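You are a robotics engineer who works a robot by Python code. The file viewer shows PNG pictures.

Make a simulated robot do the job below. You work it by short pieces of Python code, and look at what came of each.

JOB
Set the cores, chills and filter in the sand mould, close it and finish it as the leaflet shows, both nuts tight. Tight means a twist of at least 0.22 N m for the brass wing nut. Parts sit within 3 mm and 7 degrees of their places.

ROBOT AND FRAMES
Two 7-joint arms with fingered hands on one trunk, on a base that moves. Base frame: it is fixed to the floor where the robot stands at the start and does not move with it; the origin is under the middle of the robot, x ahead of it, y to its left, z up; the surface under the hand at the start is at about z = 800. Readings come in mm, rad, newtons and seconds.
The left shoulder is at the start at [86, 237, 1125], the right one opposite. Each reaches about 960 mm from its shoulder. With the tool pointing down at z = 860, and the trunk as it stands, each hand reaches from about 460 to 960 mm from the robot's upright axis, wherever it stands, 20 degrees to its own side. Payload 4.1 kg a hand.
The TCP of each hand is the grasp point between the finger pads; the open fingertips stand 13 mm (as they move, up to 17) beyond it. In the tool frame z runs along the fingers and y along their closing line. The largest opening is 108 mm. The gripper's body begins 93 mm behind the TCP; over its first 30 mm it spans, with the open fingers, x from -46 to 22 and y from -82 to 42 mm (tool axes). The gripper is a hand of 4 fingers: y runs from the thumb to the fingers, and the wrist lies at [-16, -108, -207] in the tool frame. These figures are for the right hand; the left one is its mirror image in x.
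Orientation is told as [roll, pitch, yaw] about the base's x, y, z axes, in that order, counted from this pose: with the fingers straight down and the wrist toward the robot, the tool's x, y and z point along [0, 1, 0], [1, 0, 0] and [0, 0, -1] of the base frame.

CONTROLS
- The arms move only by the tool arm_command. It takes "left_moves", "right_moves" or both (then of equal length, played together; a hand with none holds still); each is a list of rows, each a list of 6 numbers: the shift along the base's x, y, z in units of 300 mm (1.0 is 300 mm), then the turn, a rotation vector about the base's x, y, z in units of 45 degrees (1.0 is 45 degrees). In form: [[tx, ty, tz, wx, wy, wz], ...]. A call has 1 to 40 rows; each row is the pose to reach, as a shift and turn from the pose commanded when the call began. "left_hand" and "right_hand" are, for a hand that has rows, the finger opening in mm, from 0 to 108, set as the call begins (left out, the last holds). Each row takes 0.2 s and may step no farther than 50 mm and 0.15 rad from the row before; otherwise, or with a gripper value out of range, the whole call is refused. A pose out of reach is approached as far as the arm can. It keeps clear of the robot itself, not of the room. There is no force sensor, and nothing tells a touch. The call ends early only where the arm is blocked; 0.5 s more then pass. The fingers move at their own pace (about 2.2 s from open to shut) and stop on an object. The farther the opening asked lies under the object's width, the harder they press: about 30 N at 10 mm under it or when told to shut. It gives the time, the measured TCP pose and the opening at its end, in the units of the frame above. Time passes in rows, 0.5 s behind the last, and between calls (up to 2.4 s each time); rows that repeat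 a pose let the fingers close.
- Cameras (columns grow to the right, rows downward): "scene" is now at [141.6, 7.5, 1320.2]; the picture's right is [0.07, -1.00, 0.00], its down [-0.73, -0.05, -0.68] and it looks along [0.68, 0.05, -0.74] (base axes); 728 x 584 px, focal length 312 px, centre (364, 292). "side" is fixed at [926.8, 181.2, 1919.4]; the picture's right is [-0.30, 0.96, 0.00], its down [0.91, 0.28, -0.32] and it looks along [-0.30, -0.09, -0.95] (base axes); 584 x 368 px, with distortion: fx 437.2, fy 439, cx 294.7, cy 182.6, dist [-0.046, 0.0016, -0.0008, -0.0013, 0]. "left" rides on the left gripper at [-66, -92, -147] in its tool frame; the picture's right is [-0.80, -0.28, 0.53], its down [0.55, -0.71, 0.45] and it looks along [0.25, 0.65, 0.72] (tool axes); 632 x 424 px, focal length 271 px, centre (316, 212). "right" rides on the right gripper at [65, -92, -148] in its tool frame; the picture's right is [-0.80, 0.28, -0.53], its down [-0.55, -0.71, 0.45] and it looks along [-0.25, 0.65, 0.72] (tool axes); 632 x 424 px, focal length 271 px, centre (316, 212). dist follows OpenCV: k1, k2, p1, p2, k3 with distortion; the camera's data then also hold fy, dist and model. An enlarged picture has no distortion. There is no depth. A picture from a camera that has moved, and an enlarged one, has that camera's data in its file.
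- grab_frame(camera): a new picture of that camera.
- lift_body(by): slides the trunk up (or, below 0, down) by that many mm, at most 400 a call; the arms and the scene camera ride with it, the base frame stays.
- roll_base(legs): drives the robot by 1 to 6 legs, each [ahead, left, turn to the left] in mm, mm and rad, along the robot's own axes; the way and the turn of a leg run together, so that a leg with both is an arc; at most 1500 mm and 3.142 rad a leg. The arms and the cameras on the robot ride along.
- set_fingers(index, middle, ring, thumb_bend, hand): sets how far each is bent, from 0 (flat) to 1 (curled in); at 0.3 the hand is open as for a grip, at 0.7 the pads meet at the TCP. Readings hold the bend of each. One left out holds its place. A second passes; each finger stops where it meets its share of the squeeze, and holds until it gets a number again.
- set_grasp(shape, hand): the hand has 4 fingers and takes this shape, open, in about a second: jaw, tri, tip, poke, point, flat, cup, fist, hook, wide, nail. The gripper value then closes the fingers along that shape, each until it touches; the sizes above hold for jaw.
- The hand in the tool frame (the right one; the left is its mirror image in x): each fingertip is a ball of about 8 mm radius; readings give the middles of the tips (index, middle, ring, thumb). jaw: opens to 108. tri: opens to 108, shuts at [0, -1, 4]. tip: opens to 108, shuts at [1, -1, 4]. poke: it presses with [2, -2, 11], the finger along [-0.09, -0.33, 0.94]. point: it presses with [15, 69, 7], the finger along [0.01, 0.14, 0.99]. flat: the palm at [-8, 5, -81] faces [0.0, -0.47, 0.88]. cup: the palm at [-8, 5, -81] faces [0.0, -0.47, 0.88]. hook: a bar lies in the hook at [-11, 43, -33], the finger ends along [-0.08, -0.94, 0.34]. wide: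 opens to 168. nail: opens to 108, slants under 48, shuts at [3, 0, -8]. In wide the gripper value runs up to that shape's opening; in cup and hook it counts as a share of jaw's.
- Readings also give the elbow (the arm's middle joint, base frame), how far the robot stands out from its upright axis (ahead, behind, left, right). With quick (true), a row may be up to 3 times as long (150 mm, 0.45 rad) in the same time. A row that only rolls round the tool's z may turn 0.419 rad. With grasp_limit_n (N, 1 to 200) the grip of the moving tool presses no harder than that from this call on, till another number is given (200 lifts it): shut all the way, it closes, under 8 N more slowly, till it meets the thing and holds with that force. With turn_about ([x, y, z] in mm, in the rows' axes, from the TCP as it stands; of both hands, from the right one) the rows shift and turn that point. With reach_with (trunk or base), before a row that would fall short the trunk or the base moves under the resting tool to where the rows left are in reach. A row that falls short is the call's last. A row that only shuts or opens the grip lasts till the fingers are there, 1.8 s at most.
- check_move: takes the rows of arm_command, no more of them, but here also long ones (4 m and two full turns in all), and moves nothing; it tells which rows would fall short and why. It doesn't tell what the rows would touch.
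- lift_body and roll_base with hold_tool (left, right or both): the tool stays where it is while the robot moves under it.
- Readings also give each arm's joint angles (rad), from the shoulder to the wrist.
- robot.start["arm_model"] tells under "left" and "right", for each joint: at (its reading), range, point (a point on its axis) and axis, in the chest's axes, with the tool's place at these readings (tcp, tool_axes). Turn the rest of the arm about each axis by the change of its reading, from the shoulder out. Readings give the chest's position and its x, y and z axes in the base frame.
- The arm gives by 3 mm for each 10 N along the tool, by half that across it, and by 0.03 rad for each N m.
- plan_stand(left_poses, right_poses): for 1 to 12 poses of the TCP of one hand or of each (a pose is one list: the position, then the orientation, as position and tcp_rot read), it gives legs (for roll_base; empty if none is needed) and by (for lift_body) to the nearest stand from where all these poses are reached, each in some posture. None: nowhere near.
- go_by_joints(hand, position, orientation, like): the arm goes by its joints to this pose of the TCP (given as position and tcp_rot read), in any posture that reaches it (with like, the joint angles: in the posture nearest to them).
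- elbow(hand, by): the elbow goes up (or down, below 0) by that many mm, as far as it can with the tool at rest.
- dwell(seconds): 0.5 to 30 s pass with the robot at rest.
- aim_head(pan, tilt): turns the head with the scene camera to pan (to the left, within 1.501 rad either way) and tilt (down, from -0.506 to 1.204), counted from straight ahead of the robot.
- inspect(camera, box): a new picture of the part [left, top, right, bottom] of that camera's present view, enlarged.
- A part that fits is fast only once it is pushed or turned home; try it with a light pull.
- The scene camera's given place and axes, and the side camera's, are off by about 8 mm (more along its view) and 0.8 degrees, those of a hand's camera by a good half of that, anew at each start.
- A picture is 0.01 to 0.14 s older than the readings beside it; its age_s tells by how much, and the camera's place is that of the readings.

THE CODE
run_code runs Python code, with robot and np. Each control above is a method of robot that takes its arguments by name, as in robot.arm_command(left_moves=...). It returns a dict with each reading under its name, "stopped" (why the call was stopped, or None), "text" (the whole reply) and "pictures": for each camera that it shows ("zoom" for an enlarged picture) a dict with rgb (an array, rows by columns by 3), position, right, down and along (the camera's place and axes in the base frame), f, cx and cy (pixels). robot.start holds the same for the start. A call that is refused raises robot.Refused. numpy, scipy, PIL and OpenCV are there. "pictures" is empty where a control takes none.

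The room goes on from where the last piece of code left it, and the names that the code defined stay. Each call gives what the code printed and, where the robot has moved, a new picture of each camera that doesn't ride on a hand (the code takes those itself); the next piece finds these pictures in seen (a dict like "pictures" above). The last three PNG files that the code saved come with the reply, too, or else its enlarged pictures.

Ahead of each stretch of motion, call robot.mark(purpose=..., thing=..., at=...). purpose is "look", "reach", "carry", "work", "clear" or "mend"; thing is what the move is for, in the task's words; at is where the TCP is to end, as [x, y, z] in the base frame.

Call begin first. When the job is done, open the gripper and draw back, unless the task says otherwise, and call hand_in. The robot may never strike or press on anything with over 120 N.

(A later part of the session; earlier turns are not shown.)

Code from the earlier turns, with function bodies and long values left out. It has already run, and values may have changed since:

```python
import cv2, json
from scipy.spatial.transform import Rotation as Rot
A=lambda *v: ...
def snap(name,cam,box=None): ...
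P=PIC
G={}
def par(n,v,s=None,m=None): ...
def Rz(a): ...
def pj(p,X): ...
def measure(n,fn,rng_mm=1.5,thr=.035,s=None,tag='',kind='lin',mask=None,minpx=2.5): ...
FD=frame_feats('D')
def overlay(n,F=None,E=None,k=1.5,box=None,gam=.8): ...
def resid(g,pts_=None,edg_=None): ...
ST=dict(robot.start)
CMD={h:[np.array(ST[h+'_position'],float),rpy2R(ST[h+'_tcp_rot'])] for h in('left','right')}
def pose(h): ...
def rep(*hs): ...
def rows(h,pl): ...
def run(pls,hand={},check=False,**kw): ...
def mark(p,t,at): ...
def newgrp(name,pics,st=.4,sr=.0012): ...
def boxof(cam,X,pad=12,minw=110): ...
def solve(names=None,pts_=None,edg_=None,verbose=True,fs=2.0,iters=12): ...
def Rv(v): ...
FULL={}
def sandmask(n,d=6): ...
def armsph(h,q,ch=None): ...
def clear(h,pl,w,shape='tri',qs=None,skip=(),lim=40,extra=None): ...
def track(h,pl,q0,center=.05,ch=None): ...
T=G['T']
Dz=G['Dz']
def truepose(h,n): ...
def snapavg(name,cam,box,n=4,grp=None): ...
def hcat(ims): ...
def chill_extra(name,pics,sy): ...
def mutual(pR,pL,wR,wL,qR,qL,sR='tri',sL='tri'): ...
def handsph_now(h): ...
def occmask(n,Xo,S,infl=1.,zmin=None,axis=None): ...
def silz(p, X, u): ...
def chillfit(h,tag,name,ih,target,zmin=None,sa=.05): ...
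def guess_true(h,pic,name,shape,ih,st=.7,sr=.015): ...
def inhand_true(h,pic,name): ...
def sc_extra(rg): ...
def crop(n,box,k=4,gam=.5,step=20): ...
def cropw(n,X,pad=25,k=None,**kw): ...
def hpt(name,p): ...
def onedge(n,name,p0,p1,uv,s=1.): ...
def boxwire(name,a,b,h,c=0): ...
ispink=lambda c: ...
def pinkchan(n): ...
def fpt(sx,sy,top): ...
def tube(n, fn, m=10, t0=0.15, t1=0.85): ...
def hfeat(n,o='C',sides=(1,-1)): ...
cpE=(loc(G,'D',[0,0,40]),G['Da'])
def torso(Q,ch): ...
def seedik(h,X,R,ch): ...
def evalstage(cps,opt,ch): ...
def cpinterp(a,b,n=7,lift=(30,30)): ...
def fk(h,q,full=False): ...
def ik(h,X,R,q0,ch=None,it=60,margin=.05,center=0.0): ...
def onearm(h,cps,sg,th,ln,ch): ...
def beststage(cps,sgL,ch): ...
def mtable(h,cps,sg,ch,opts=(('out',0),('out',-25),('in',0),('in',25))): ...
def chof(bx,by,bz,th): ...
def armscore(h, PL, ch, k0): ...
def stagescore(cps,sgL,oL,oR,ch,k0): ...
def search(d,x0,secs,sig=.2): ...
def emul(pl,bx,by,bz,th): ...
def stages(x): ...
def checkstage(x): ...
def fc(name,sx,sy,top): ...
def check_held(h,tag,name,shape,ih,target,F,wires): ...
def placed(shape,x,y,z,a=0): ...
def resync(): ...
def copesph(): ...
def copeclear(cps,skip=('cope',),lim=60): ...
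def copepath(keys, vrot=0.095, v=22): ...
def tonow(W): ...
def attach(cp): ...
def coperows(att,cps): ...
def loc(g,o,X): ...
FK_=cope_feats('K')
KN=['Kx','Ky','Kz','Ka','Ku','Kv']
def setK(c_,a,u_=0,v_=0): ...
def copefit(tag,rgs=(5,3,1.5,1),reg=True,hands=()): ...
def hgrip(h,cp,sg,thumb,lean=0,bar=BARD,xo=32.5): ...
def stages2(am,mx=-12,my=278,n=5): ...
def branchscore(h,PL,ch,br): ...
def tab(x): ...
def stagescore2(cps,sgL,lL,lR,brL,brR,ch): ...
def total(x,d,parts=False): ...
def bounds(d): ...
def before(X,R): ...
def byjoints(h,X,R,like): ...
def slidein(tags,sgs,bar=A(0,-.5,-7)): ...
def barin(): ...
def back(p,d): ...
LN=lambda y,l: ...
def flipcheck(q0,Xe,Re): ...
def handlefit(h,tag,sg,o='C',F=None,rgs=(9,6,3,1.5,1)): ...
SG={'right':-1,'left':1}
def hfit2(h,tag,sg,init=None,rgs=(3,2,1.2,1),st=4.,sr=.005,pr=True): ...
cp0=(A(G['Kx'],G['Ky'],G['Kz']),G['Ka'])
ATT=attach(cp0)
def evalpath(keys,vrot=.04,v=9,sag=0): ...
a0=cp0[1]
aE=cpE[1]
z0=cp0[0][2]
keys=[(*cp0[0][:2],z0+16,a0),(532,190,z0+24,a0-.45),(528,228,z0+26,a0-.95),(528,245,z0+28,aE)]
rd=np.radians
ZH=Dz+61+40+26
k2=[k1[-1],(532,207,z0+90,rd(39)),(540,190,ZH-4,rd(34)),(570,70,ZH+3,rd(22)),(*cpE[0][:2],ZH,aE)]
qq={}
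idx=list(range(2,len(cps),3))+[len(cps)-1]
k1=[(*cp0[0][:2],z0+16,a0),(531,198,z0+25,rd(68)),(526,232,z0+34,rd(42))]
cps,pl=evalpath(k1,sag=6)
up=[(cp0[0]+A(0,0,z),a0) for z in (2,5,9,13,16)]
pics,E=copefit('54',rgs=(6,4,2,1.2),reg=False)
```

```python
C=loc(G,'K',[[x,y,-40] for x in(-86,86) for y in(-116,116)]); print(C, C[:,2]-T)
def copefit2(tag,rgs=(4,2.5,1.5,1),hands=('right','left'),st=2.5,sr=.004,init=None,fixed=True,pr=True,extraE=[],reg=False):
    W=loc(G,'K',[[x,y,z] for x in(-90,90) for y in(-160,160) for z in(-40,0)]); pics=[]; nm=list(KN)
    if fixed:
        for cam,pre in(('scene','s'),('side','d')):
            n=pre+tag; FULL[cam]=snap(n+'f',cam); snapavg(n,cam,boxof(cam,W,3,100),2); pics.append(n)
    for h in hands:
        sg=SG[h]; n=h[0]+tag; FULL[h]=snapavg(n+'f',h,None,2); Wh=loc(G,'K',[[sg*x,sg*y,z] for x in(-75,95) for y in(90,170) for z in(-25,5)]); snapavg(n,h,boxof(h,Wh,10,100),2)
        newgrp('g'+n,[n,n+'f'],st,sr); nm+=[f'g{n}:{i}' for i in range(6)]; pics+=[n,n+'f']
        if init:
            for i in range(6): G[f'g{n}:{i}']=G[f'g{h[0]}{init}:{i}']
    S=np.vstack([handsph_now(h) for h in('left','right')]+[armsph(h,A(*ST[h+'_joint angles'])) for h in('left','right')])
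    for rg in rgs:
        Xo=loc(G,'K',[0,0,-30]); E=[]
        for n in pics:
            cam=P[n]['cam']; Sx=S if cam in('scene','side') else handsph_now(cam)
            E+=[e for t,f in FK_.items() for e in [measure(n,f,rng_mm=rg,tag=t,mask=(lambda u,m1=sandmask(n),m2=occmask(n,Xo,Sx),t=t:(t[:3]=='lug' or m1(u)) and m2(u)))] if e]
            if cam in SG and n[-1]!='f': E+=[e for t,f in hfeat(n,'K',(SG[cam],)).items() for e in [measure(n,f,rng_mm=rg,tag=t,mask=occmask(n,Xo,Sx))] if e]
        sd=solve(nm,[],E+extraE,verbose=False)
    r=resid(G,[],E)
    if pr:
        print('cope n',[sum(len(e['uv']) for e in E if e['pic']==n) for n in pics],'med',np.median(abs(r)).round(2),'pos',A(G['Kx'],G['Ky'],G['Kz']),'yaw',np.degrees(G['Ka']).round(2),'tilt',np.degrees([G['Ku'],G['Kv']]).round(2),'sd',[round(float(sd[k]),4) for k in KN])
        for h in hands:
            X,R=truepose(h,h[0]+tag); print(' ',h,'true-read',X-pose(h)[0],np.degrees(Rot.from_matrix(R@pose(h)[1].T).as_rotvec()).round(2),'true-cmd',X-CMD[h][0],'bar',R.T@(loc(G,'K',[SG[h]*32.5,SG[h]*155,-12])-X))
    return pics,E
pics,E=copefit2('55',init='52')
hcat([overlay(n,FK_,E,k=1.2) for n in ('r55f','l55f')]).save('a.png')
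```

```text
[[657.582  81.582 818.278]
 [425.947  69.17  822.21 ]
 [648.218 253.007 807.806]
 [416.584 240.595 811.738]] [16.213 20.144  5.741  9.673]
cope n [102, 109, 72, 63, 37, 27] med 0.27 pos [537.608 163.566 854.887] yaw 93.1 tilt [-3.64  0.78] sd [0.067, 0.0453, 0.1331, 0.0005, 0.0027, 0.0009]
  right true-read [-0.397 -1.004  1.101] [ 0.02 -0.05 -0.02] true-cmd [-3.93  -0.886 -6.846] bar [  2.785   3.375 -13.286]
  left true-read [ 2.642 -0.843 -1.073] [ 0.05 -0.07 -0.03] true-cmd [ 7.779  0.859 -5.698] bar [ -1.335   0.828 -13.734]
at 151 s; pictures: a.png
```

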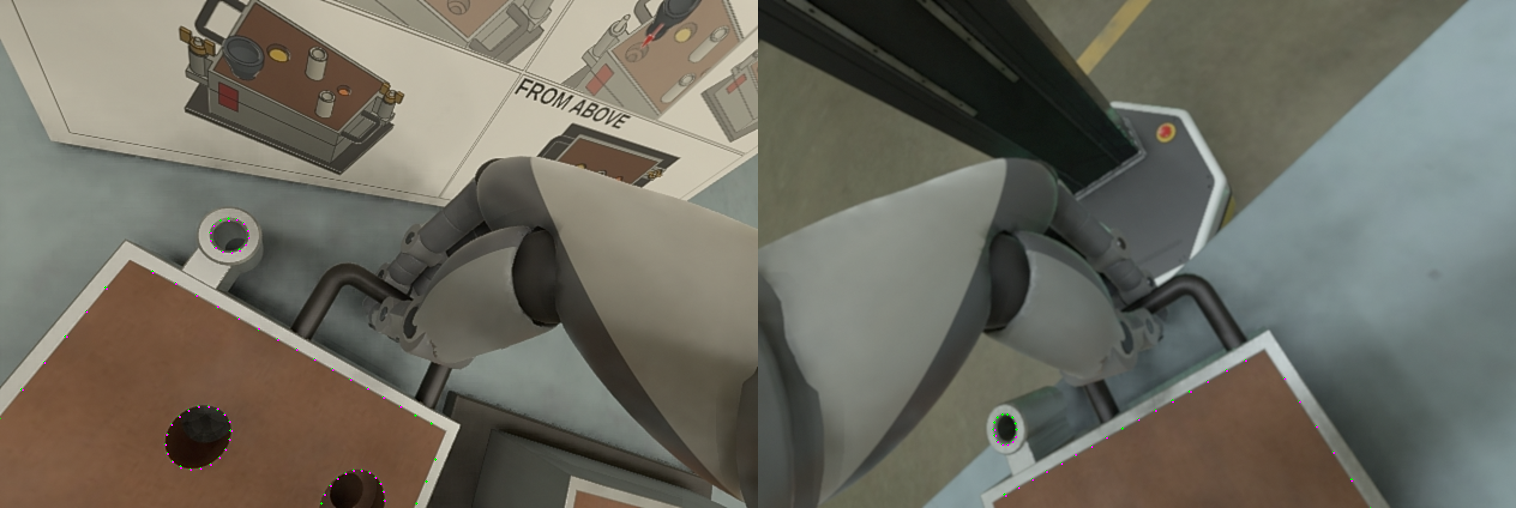

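```python
def Kpose(): return A(G['Kx'],G['Ky'],G['Kz']),Rv([G['Ku'],G['Kv'],0])@Rz(G['Ka'])
def attach6():
    c_,Rk=Kpose(); return {h:(Rk.T@(CMD[h][0]-c_),Rk.T@CMD[h][1]) for h in CMD}
def rows6(att,cps,tilt0=None,nt=8):
    out={h:[] for h in att}
    for i,(c_,a) in enumerate(cps):
        Rk=Rz(a)
        if tilt0 is not None:
            s=min(1,(i+1)/min(nt,len(cps))); s=s*s*(3-2*s); Rk=Rk@Rv(tilt0*(1-s))
        for h in att: out[h].append((c_+Rk@att[h][0],Rk@att[h][1]))
    return out
def tiltloc(): return Rz(-G['Ka'])@A(G['Ku'],G['Kv'],0)
def evalrows(cps,pl,skip=('cope','hand+','hand-'),sag=6):
    print('rows',len(cps),'cope',copeclear(cps,skip=skip)); qq={}
    for h in pl:
        qs,es=track(h,pl[h],ST[h+'_joint angles']); qq[h]=qs
        print(h,'err',es.max(0).round(2),'qend',qs[-1].round(2),clear(h,[(X-A(0,0,sag),R) for X,R in pl[h]],1,qs=qs,skip=skip))
    print('mutual',mutual(pl['right'],pl['left'],1,1,qq['right'],qq['left']).min())
AT6=attach6(); c0_=Kpose()[0]
k1=[(*c0_,G['Ka']),(531,198,z0+21,rd(68)),(526,232,z0+30,rd(42))]
cps=copepath(k1,vrot=.04,v=9); pl=rows6(AT6,cps,tiltloc(),10); evalrows(cps,pl)
run(pl); rep('left','right')
setK(*cps[-1])
pics,E=copefit2('56',rgs=(6,4,2.5,1.5,1),init='55')
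hcat([overlay(n,FK_,E,k=1.2) for n in ('r56f','l56f')]).save('a.png')
hcat([overlay(n,FK_,E,k=1) for n in pics[:2]]).save('b.png')
```

```text
rows 23 cope {'table': (13.4, 0), 'leaf': (30.9, 0), 'drag': (48.5, 12)}
left err 0.0 qend [ 1.29  1.41 -1.65  2.1  -1.7   1.33  0.19] {'table': (14.4, 0, 7)}
right err 0.01 qend [ 1.47  0.4  -1.55  1.67  1.26 -1.42  2.41] {'table': (16.0, 0, 7), 'drag': (21.1, 16, 15)}
mutual 54.0
t=156.5 left pos [446.9 365.3 849.8] rpy° [ -3.72  23.95 129.66] err [ 2.528 -3.848 -3.206] [-0.17  0.11 -0.16] w 0.0 
   q [1.33, 1.4, -1.709, 2.1, -1.702, 1.302, 0.202] tips [[-6.1, 2.0, 3.0], [10.9, -2.8, 0.0], [27.0, -5.0, -71.8], [-1.7, -5.2, 1.0]] chest [-0.1, 54.0, 1184.6]
t=156.5 right pos [597.6  99.2 851.1] rpy° [  3.78  24.24 -47.1 ] err [-3.389  1.804 -4.779] [0.06 0.26 0.04] w 0.1 
   q [1.604, 0.401, -1.719, 1.696, 1.368, -1.25, 2.471] tips [[8.5, 4.8, 3.7], [-10.8, -2.8, -0.5], [-26.9, -3.6, -70.9], [3.3, 0.3, 0.6]] chest [-0.1, 54.0, 1184.6]
cope n [212, 202, 72, 64, 36, 28] med 0.25 pos [524.649 231.422 872.516] yaw 42.04 tilt [-0.98  1.22] sd [0.0354, 0.0325, 0.0547, 0.0004, 0.0009, 0.0007]
  right true-read [-0.437  0.192 -0.373] [-0.06  0.03 -0.08] true-cmd [-3.826  1.996 -5.152] bar [  2.468   3.37  -12.83 ]
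  left true-read [ 1.326 -1.696  1.132] [-0.02  0.03 -0.06] true-cmd [ 3.854 -5.544 -2.074] bar [ -0.839   1.568 -10.447]
at 156 s; pictures: scene, side, a.png, b.png
```

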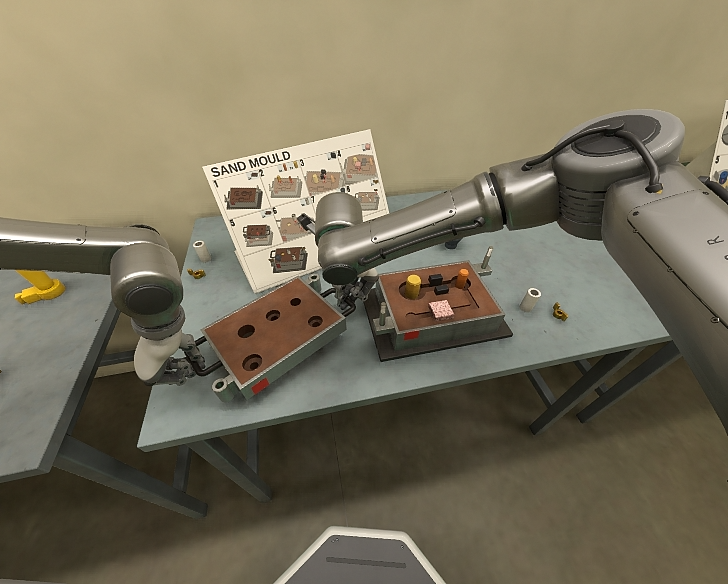

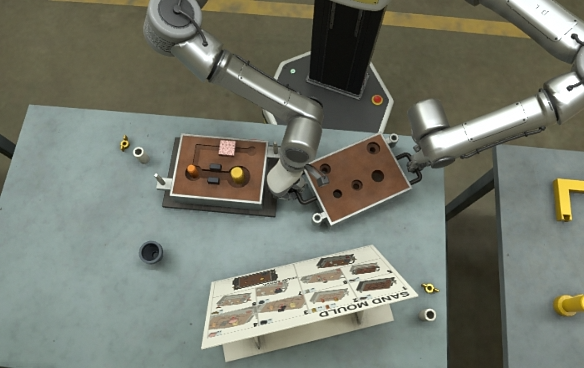

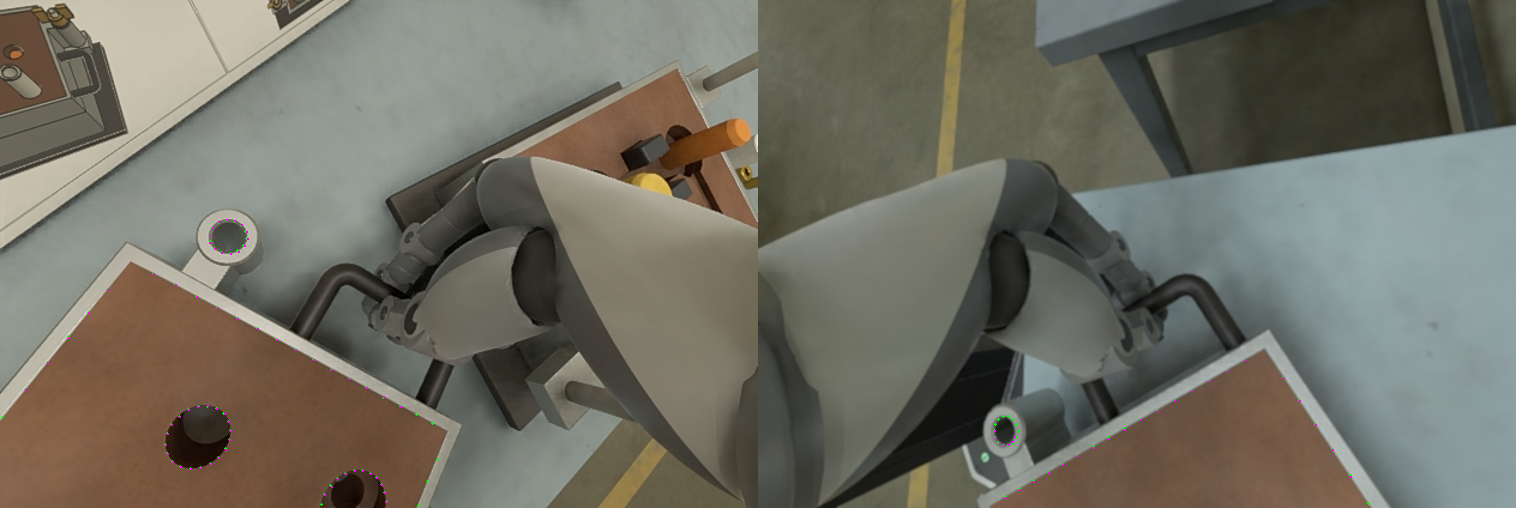

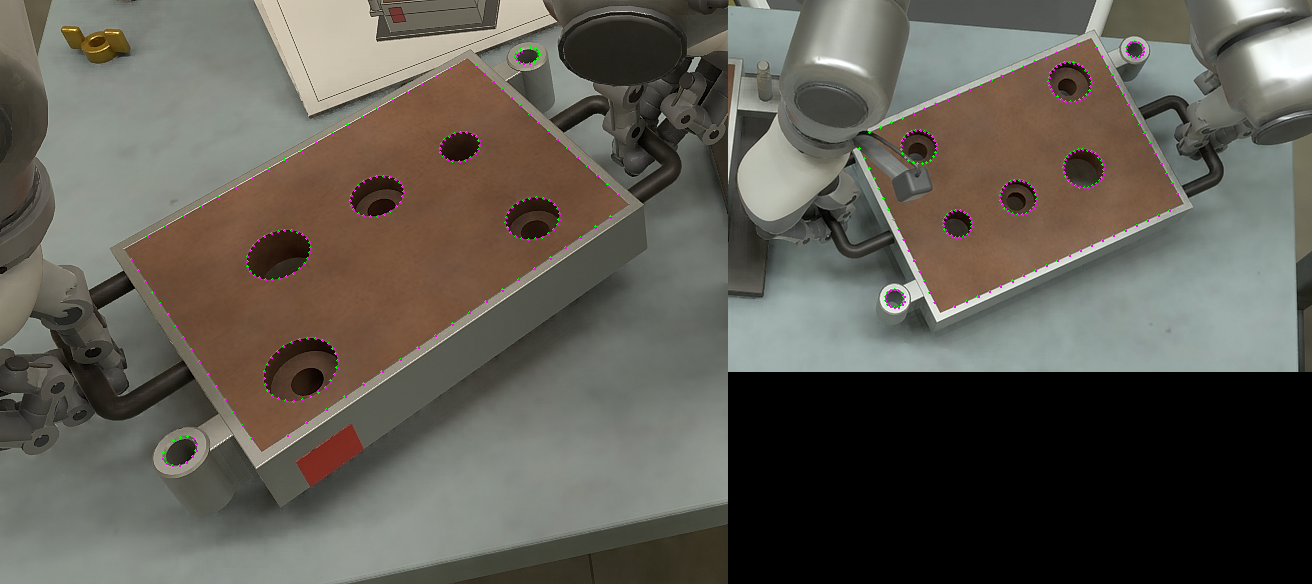

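```python
AT6=attach6(); c0_=Kpose()[0]; ZH=Dz+61+40+26
k2=[(*c0_,G['Ka']),(527,230,z0+95,rd(39)),(538,195,ZH-4,rd(34)),(572,60,ZH+3,rd(22)),(602,-85,ZH,rd(13.5)),(*cpE[0][:2],ZH-14,aE)]
cps=copepath(k2,vrot=.03,v=16); pl=rows6(AT6,cps,tiltloc(),12); evalrows(cps,pl)
assert len(cps)<=40
run(pl); rep('left','right')
setK(*cps[-1])
pics,E=copefit2('57',rgs=(6,4,2.5,1.5,1),init='56')
print('target',cpE[0],np.degrees(cpE[1]))
hcat([overlay(n,FK_,E,k=1.2) for n in ('r57f','l57f')]).save('a.png')
hcat([overlay(n,FK_,E,k=1) for n in pics[:2]]).save('b.png')
```

```text
rows 32 cope {'table': (36.8, 0), 'drag': (58.8, 1), 'pinL': (12.0, 31), 'pinR': (12.0, 31), 'orange': (39.0, 31), 'yellow': (39.0, 31)}
left err 0.0 qend [ 1.78  0.63 -1.73  1.44 -1.37  1.44 -0.2 ] {'table': (35.6, 0, 7)}
right err 0.01 qend [ 1.54  1.22 -1.59  2.    1.45 -1.38  2.43] {'table': (38.4, 0, 7), 'drag': (26.7, 0, 15)}
mutual 160.0
t=163.4 left pos [606.4  43.7 962.5] rpy° [-5.61 23.78 99.41] err [ 0.155 -7.275 -5.335] [ 0.12  0.05 -0.02] w 0.0 
   q [1.656, 0.621, -1.541, 1.443, -1.503, 1.573, -0.166] tips [[-7.9, 0.3, 3.2], [10.9, -2.8, 0.0], [27.0, -5.0, -71.8], [-1.7, -5.2, 1.0]] chest [0.1, 50.0, 1186.8]
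t=163.4 right pos [ 608.1 -260.4  962.4] rpy° [  5.44  24.47 -76.03] err [ 0.067  2.282 -6.99 ] [0.51 0.32 0.05] w 0.1 
   q [1.618, 1.213, -1.71, 2.011, 1.471, -1.304, 2.45] tips [[8.5, 4.8, 3.7], [-10.8, -2.8, -0.5], [-26.9, -3.6, -70.9], [3.3, 0.3, 0.6]] chest [0.1, 50.0, 1186.8]
cope n [213, 166, 69, 59, 25, 23] med 0.38 pos [ 608.199 -110.551  985.806] yaw 12.68 tilt [ 0.07 -0.37] sd [0.0351, 0.0336, 0.0439, 0.0004, 0.0006, 0.0007]
  right true-read [-1.147 -1.009  1.188] [-0.06  0.04 -0.07] true-cmd [-1.08   1.273 -5.802] bar [  2.916   3.259 -12.291]
  left true-read [ 0.039 -1.529 -5.739] [-0.03 -0.14 -0.08] true-cmd [  0.193  -8.804 -11.074] bar [ -2.235  -1.789 -17.901]
target [ 607.449 -108.513  913.69 ] 12.422162202679756
at 163 s; pictures: scene, side, a.png, b.png
```

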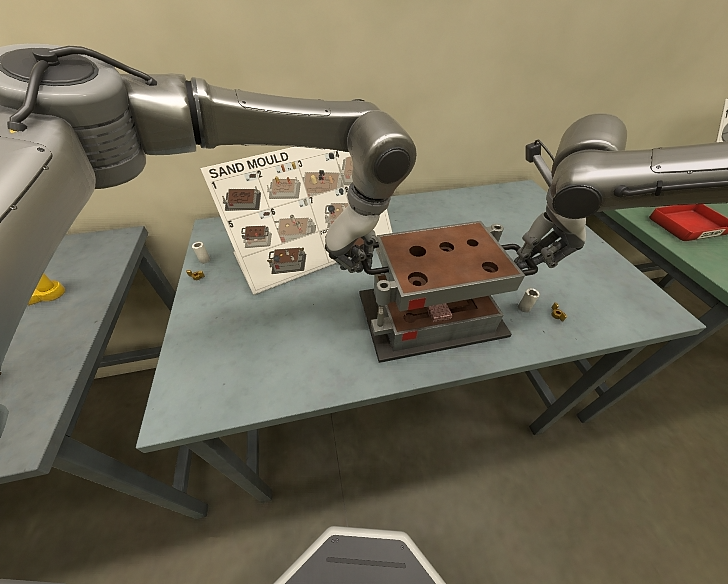

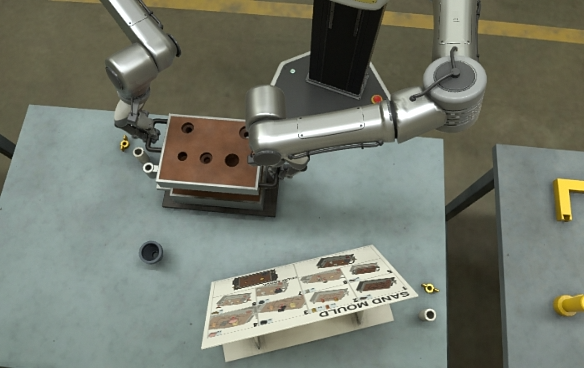

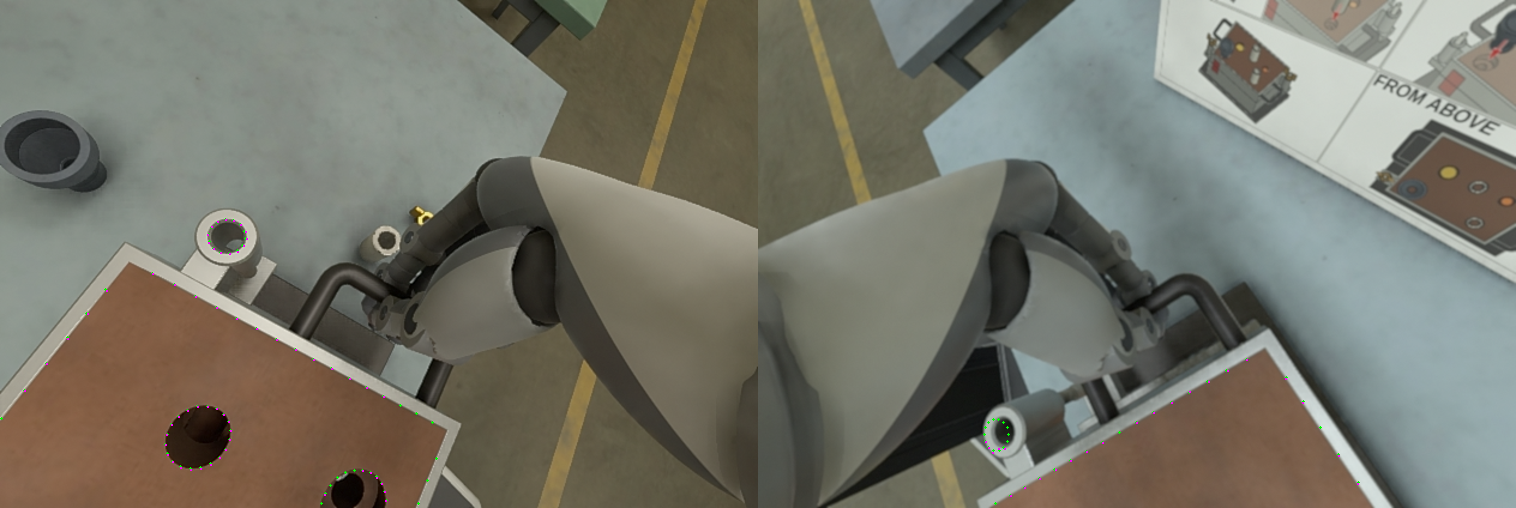

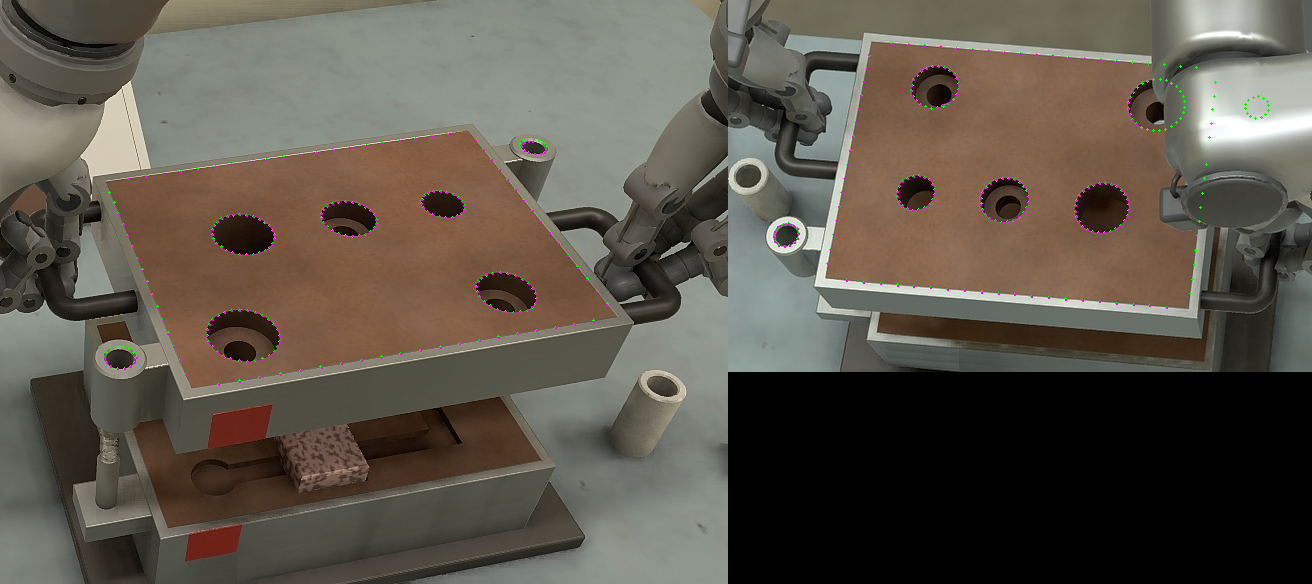

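```python
print(list(FD))
print({k:round(G[k],2) for k in G if k[:3] in('pin','lug') or k in('pr','ph','lr','lx','ly','px','py')})
def lugW(sg): return np.vstack([loc(G,'K',[[-55*sg+a,138*sg+b,z] for a in(-16,16) for b in(-16,16) for z in(4,-42)]),loc(G,'D',[[-55*sg+a,138*sg+b,z] for a in(-12,12) for b in(-12,12) for z in(0,60)])])
ims=[]
for n,cam,sg in(('s58L','scene',1),('l58','left',1),('r58','right',-1),('d58','side',-1),('s58R','scene',-1)):
    snapavg(n,cam,boxof(cam,lugW(sg),3,60),3); ims.append(overlay(n,None,None,k=1,gam=.7))
hcat(ims[:2]).save('a.png'); hcat(ims[2:4]).save('b.png'); ims[4].save('c.png')
```

```text
['Dix1', 'Diy1', 'Dix-1', 'Diy-1', 'bigR', 'smR', 'bigr', 'smr', 'spr', 'cho1', 'fx1', 'chs11', 'fy11', 'chs1-1', 'fy1-1', 'cho-1', 'fx-1', 'chs-11', 'fy-11', 'chs-1-1', 'fy-1-1', 'pinL', 'pinR']
{'px': 54.98, 'py': 137.89, 'lugz': 1.87, 'lug_r': 12.0, 'lugh_r': 7.38, 'pintop_r': 3.95}
at 163 s; pictures: a.png, b.png, c.png
```

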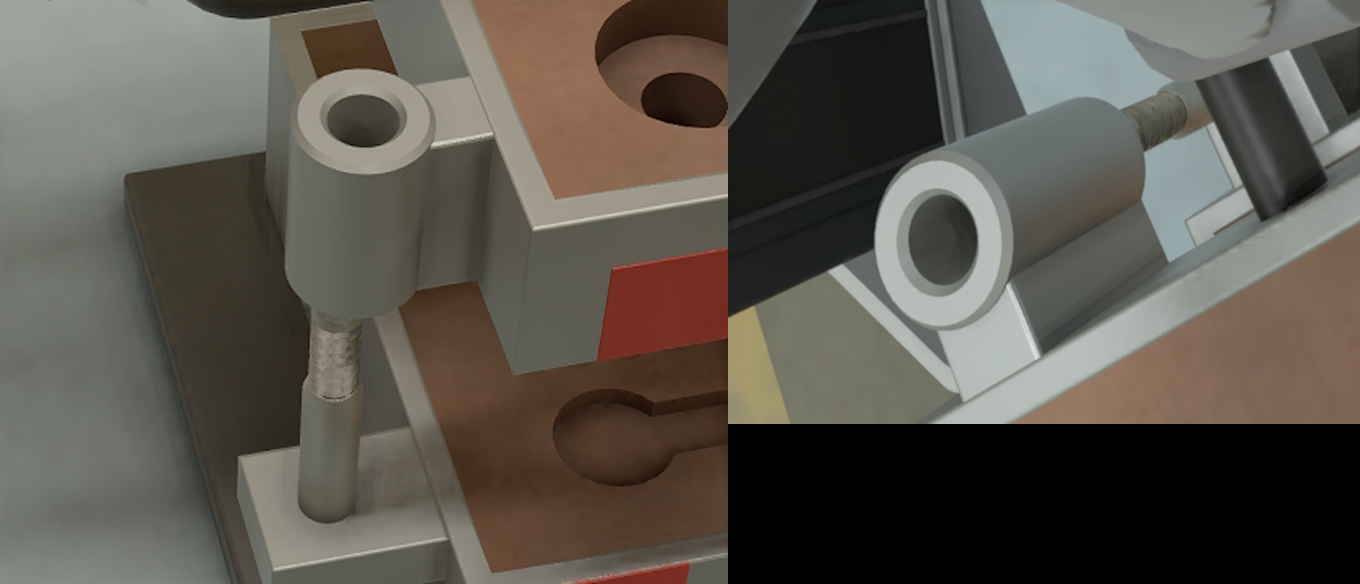

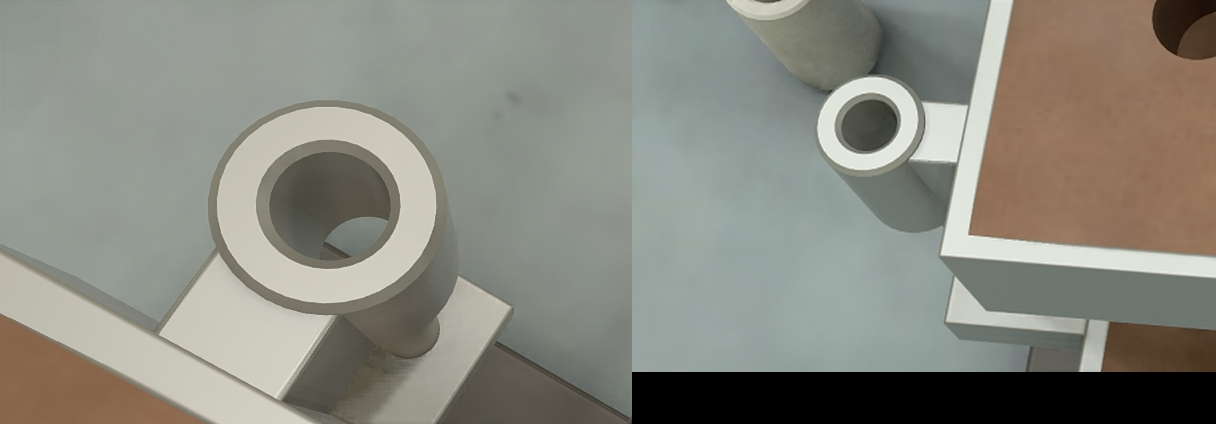

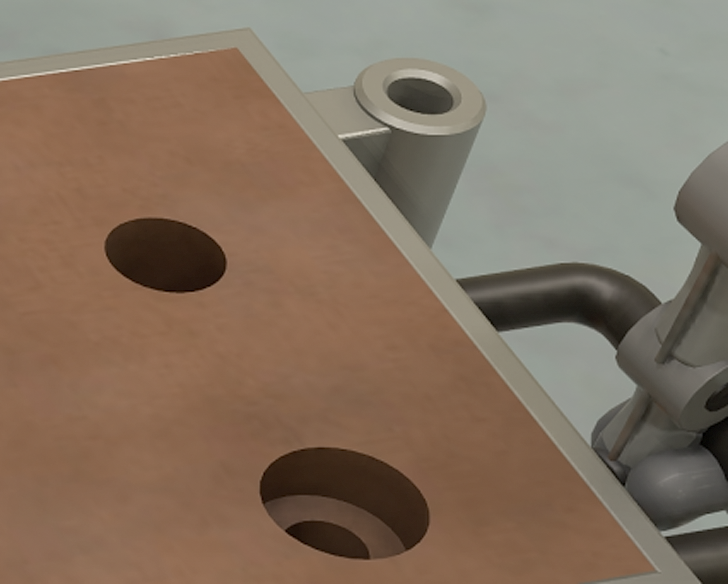

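```python
par('lro',11.0,.5); par('lri',7.45,.3); par('prs',6.,.15); par('prt',5.,.2)
def circK(sg,rk,m=36):
    th=np.linspace(0,2*np.pi,m,endpoint=False)
    return lambda g:loc(g,'K',np.c_[-g['px']*sg+g[rk]*np.cos(th),g['py']*sg+g[rk]*np.sin(th),np.full(m,g['lugz'])])
def lugfeat(n,sg,shank=(3,28),thr=None,tubez=(-4,-34)):
    F={f'lo{sg}':circK(sg,'lro'),f'li{sg}':circK(sg,'lri')}
    if tubez:
        for j,f in enumerate(tube(n,lambda g:(loc(g,'K',[-g['px']*sg,g['py']*sg,tubez[0]]),loc(g,'K',[-g['px']*sg,g['py']*sg,tubez[1]]),g['lug_r']),10,0,1)): F[f'lt{sg}{j}']=f
    for k,zz,rk in(('ps',shank,'prs'),('pt',thr,'prt')):
        if zz:
            for j,f in enumerate(tube(n,lambda g,zz=zz,rk=rk:(loc(g,'D',[-g['px']*sg,g['py']*sg,zz[0]]),loc(g,'D',[-g['px']*sg,g['py']*sg,zz[1]]),g[rk]),10,0,1)): F[f'{k}{sg}{j}']=f
    return F
for n,g_ in(('s58L','gs58'),('s58R','gs58'),('s57','gs58')): P[n]['grp']=g_
newgrp('gs58',['s58L','s58R','s57'],.7,.0015)
P['l58']['grp']='gl57'; P['r58']['grp']='gr57'
for i in range(6): G[f'gl57:{i}']=G[f'gl56:{i}']
FF={'s58L':lugfeat('s58L',1,(3,26),(36,48)),'l58':lugfeat('l58',1,(18,30),(38,52)),'r58':lugfeat('r58',-1,(2,14),None),'d58':lugfeat('d58',-1,None),'s58R':lugfeat('s58R',-1,None,None,(-4,-25))}
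ims=[overlay(n,FF[n],None,k=1,gam=.7) for n in FF]
hcat(ims[:2]).save('a.png'); hcat(ims[2:4]).save('b.png'); overlay('s57',FD,None,k=1.5).save('c.png')
```

```text
at 163 s; pictures: a.png, b.png, c.png
```

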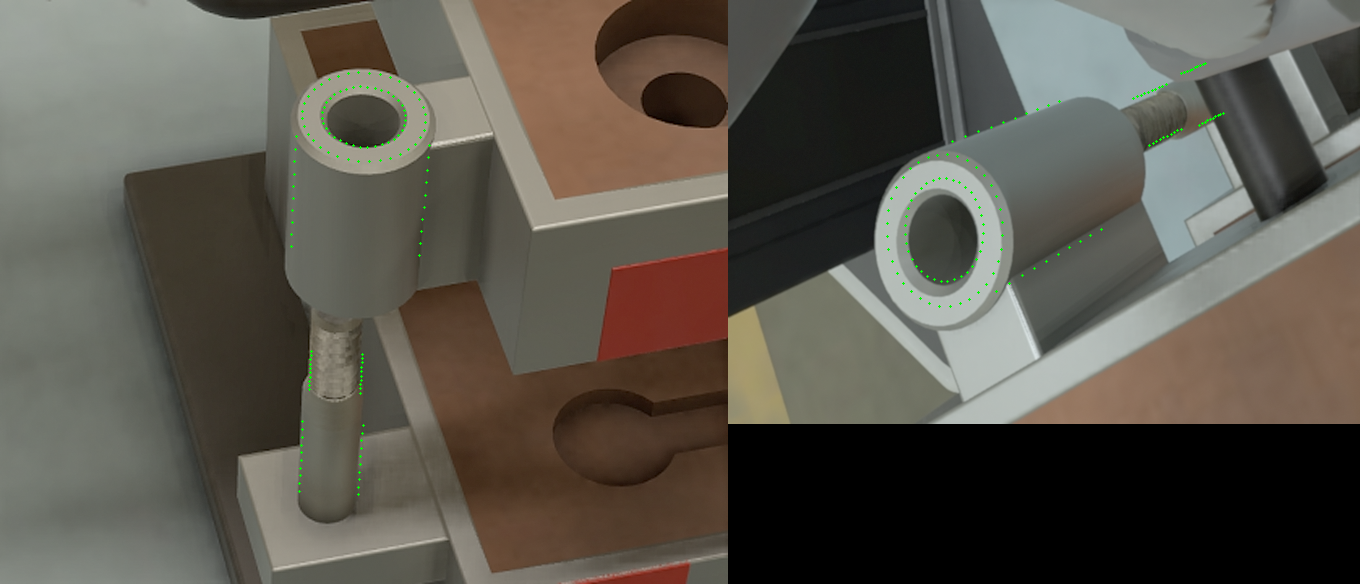

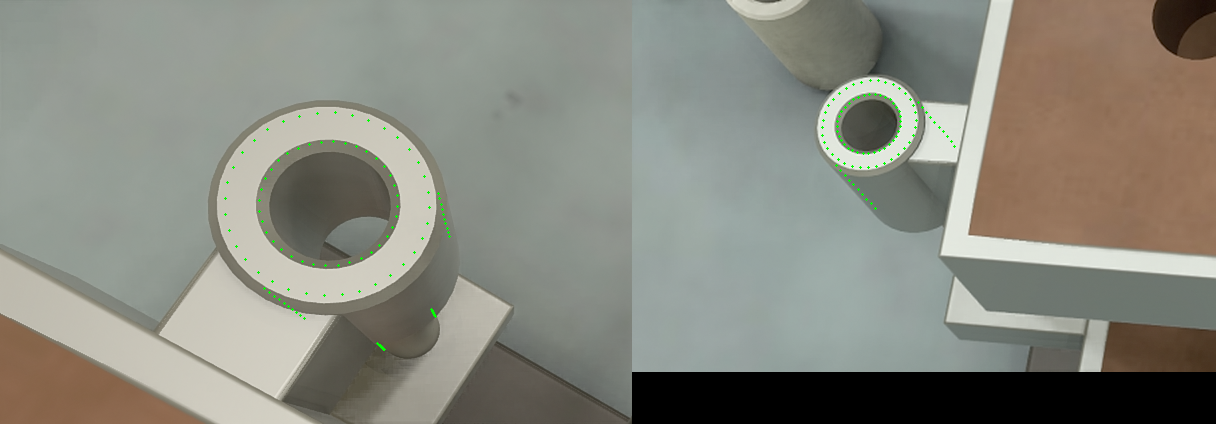

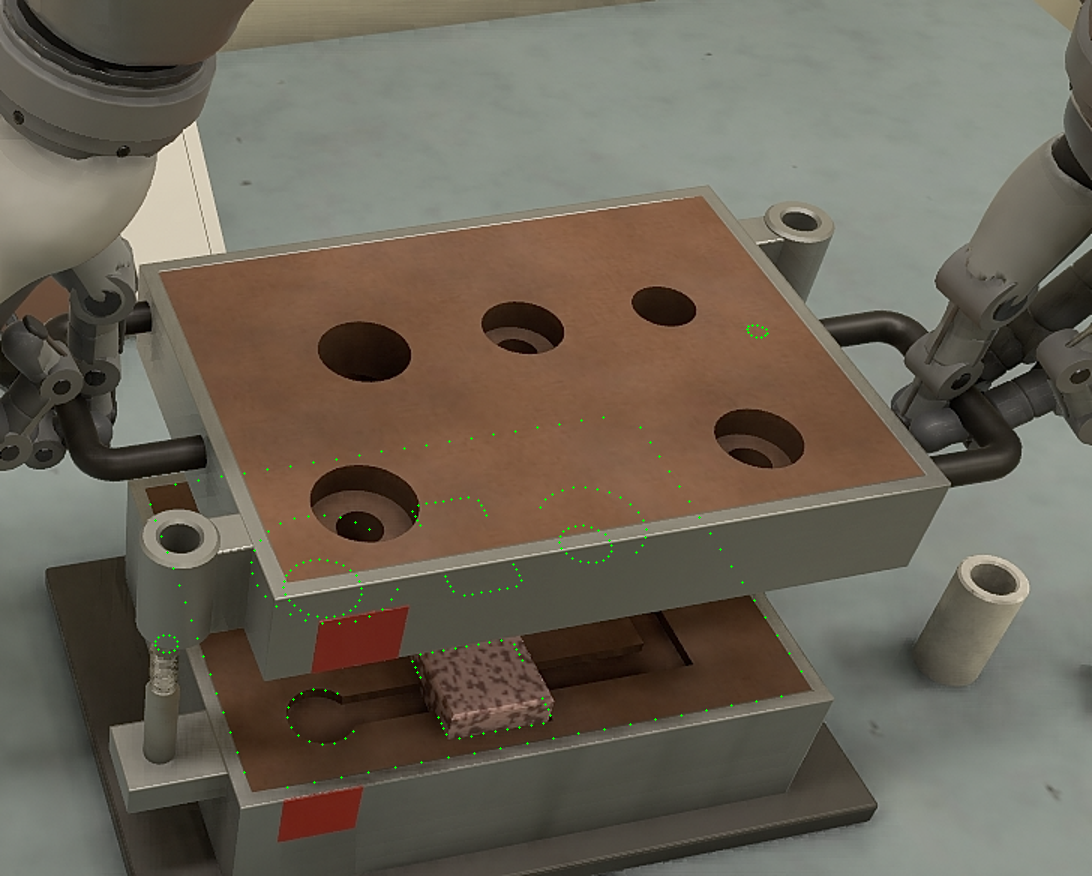

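```python
par('lro',11.8,.5); par('lri',7.7,.3); par('lug_r',13.,.4)
def copemask(n):
    # true where the drag's point isn't hidden behind the cope
    import matplotlib.path as mp
def hull_mask(n,W,grow=4):
    q=pj(P[n],W).astype(np.float32); hl=cv2.convexHull(q)
    return lambda u:cv2.pointPolygonTest(hl,(float(u[0]),float(u[1])),True)<-grow
def boxK(): return loc(G,'K',[[x,y,z] for x in(-86,86) for y in(-116,116) for z in(0,-40)])
def lugK(sg): return loc(G,'K',[[-55*sg+13*np.cos(t),138*sg+13*np.sin(t),z] for t in np.arange(0,6.3,.4) for z in(2,-40)])
def jointfit(tag,FF,main,grps,rgs=(1.5,1,.7),free=['lro','lri','lug_r','prs','prt','lugz'],drop=()):
    S=np.vstack([handsph_now(h) for h in('left','right')]+[armsph(h,A(*ST[h+'_joint angles'])) for h in('left','right')])
    nm=list(KN)+list(free)+[f'{g_}:{i}' for g_ in grps for i in range(6)]
    for rg in rgs:
        E=[]; Xo=loc(G,'K',[0,0,-30])
        for n,F in FF.items(): E+=[e for t,f in F.items() if (n,t) not in drop for e in [measure(n,f,rng_mm=min(rg,.8) if t[:2] in('lo','li') else rg,tag=t,thr=.02)] if e]
        for n in main:
            cam=P[n]['cam']; Sx=S if cam in('scene','side') else handsph_now(cam)
            E+=[e for t,f in FK_.items() if t[:3]!='lug' for e in [measure(n,f,rng_mm=rg,tag=t,mask=(lambda u,m1=sandmask(n),m2=occmask(n,Xo,Sx):m1(u) and m2(u)))] if e]
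            if cam in SG and n[-1]!='f': E+=[e for t,f in hfeat(n,'K',(SG[cam],)).items() for e in [measure(n,f,rng_mm=rg,tag=t,mask=occmask(n,Xo,Sx))] if e]
            if cam=='scene':
                ms=[hull_mask(n,boxK()),hull_mask(n,lugK(1)),sandmask(n)]
                E+=[e for t in('Dix-1','Diy1','Diy-1','spr') for e in [measure(n,FD[t],rng_mm=rg,tag=t,mask=lambda u:all(m(u) for m in ms))] if e]
        sd=solve(nm,[],E,verbose=False)
    r=resid(G,[],E); print('n',len(r),'med',np.median(abs(r)).round(2),{k:round(G[k],2) for k in free})
    print('cope',A(G['Kx'],G['Ky'],G['Kz'])-cpE[0],'yaw',np.degrees(G['Ka']-cpE[1]).round(2),'tilt',np.degrees([G['Ku'],G['Kv']]).round(2),'sd',[round(float(sd[k]),4) for k in KN])
    for sg in(1,-1): print(' lug bottom - pin',sg,loc(G,'K',[-G['px']*sg,G['py']*sg,-40])-loc(G,'D',[-G['px']*sg,G['py']*sg,0]))
    for g_ in grps: print(' ',g_,A(*[G[f'{g_}:{i}'] for i in range(3)]).round(2),np.degrees([G[f'{g_}:{i}'] for i in range(3,6)]).round(2))
    return E
E=jointfit('58',FF,['s57','d57','r57','r57f','l57','l57f'],['gs58','gl57','gr57'],rgs=(2,1.5,1,.7),drop=[('d58','lt-11'),('d58','lt-10'),('l58','lt11')])
ims=[overlay(n,FF[n],E,k=1,gam=.7) for n in FF]
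hcat(ims[:2]).save('a.png'); hcat(ims[2:4]).save('b.png')
```

```text
n 924 med 0.19 {'lro': 11.8, 'lri': 7.74, 'lug_r': 12.83, 'prs': 5.98, 'prt': 4.88, 'lugz': 2.23}
cope [ 0.756 -2.197 72.187] yaw 0.3 tilt [ 0.04 -0.39] sd [0.0409, 0.0505, 0.0999, 0.0004, 0.0007, 0.0009]
 lug bottom - pin 1 [ 0.385 -2.613 71.688]
 lug bottom - pin -1 [ 1.675 -1.731 72.687]
  gs58 [ 0.35 -0.03  0.  ] [-0.01  0.01 -0.03]
  gl57 [ 0.42  1.87 -2.57] [ 0.26 -0.16 -0.05]
  gr57 [ 2.15 -0.25 -0.72] [ 0.04 -0.11  0.04]
at 163 s; pictures: a.png, b.png
```

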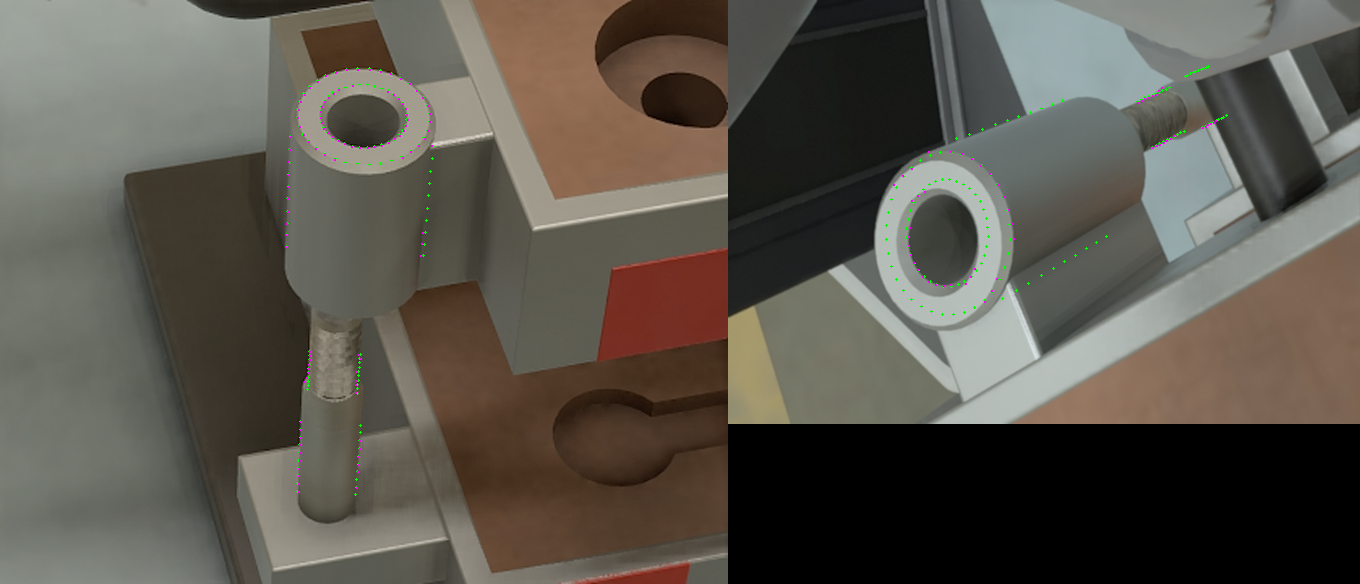

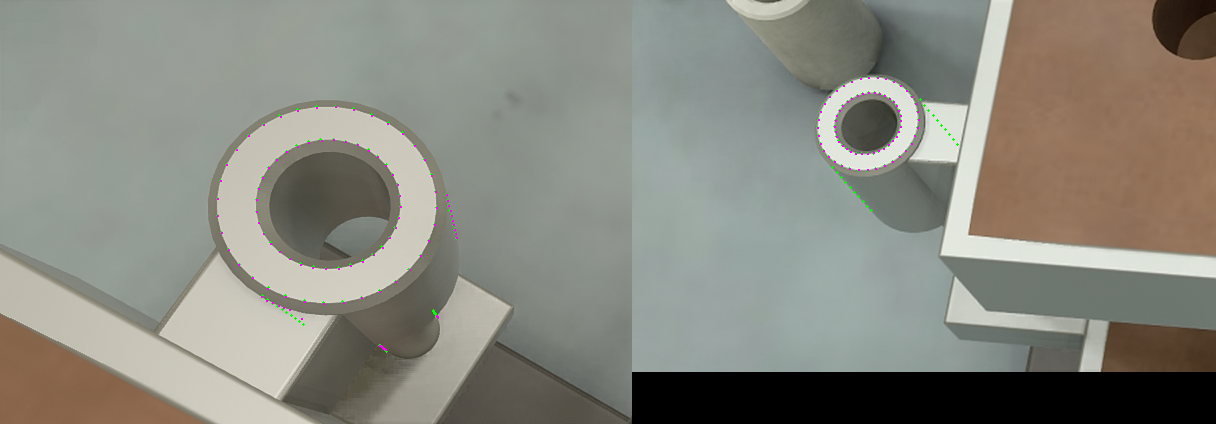

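```python
nm=[f'gl57:{i}' for i in range(6)]
pts=[('l58',A(1.*(944-728)-3.5,238.5),lambda g:loc(g,'K',[-g['px'],g['py'],g['lugz']]),.5)]
E0=[e for e in E if e['pic'] in('l57','l57f')]
solve(nm,pts,E0)
E=jointfit('58',FF,['s57','d57','r57','r57f','l57','l57f'],['gs58','gl57','gr57'],rgs=(1,.7,.7),drop=[('d58','lt-11'),('d58','lt-10'),('l58','lt11')])
ims=[overlay(n,FF[n],E,k=1,gam=.7) for n in FF]
hcat(ims[:2]).save('a.png'); overlay('l57',list(FK_.values())+list(hfeat('l57','K',(1,)).values()),E,k=1.5).save('b.png')
```

```text
it 1 n 22 rms 0.84 med 0.15
n 994 med 0.17 {'lro': 11.8, 'lri': 7.73, 'lug_r': 12.83, 'prs': 5.99, 'prt': 4.82, 'lugz': 2.24}
cope [ 0.748 -2.218 72.169] yaw 0.31 tilt [ 0.05 -0.39] sd [0.0409, 0.0504, 0.0998, 0.0004, 0.0007, 0.0009]
 lug bottom - pin 1 [ 0.368 -2.633 71.694]
 lug bottom - pin -1 [ 1.676 -1.738 72.646]
  gs58 [0.44 0.   0.02] [-0.   -0.   -0.03]
  gl57 [0.3  0.9  0.39] [-0.09  0.09  0.06]
  gr57 [ 2.2  -0.27 -0.66] [ 0.04 -0.13  0.03]
at 163 s; pictures: a.png, b.png
```

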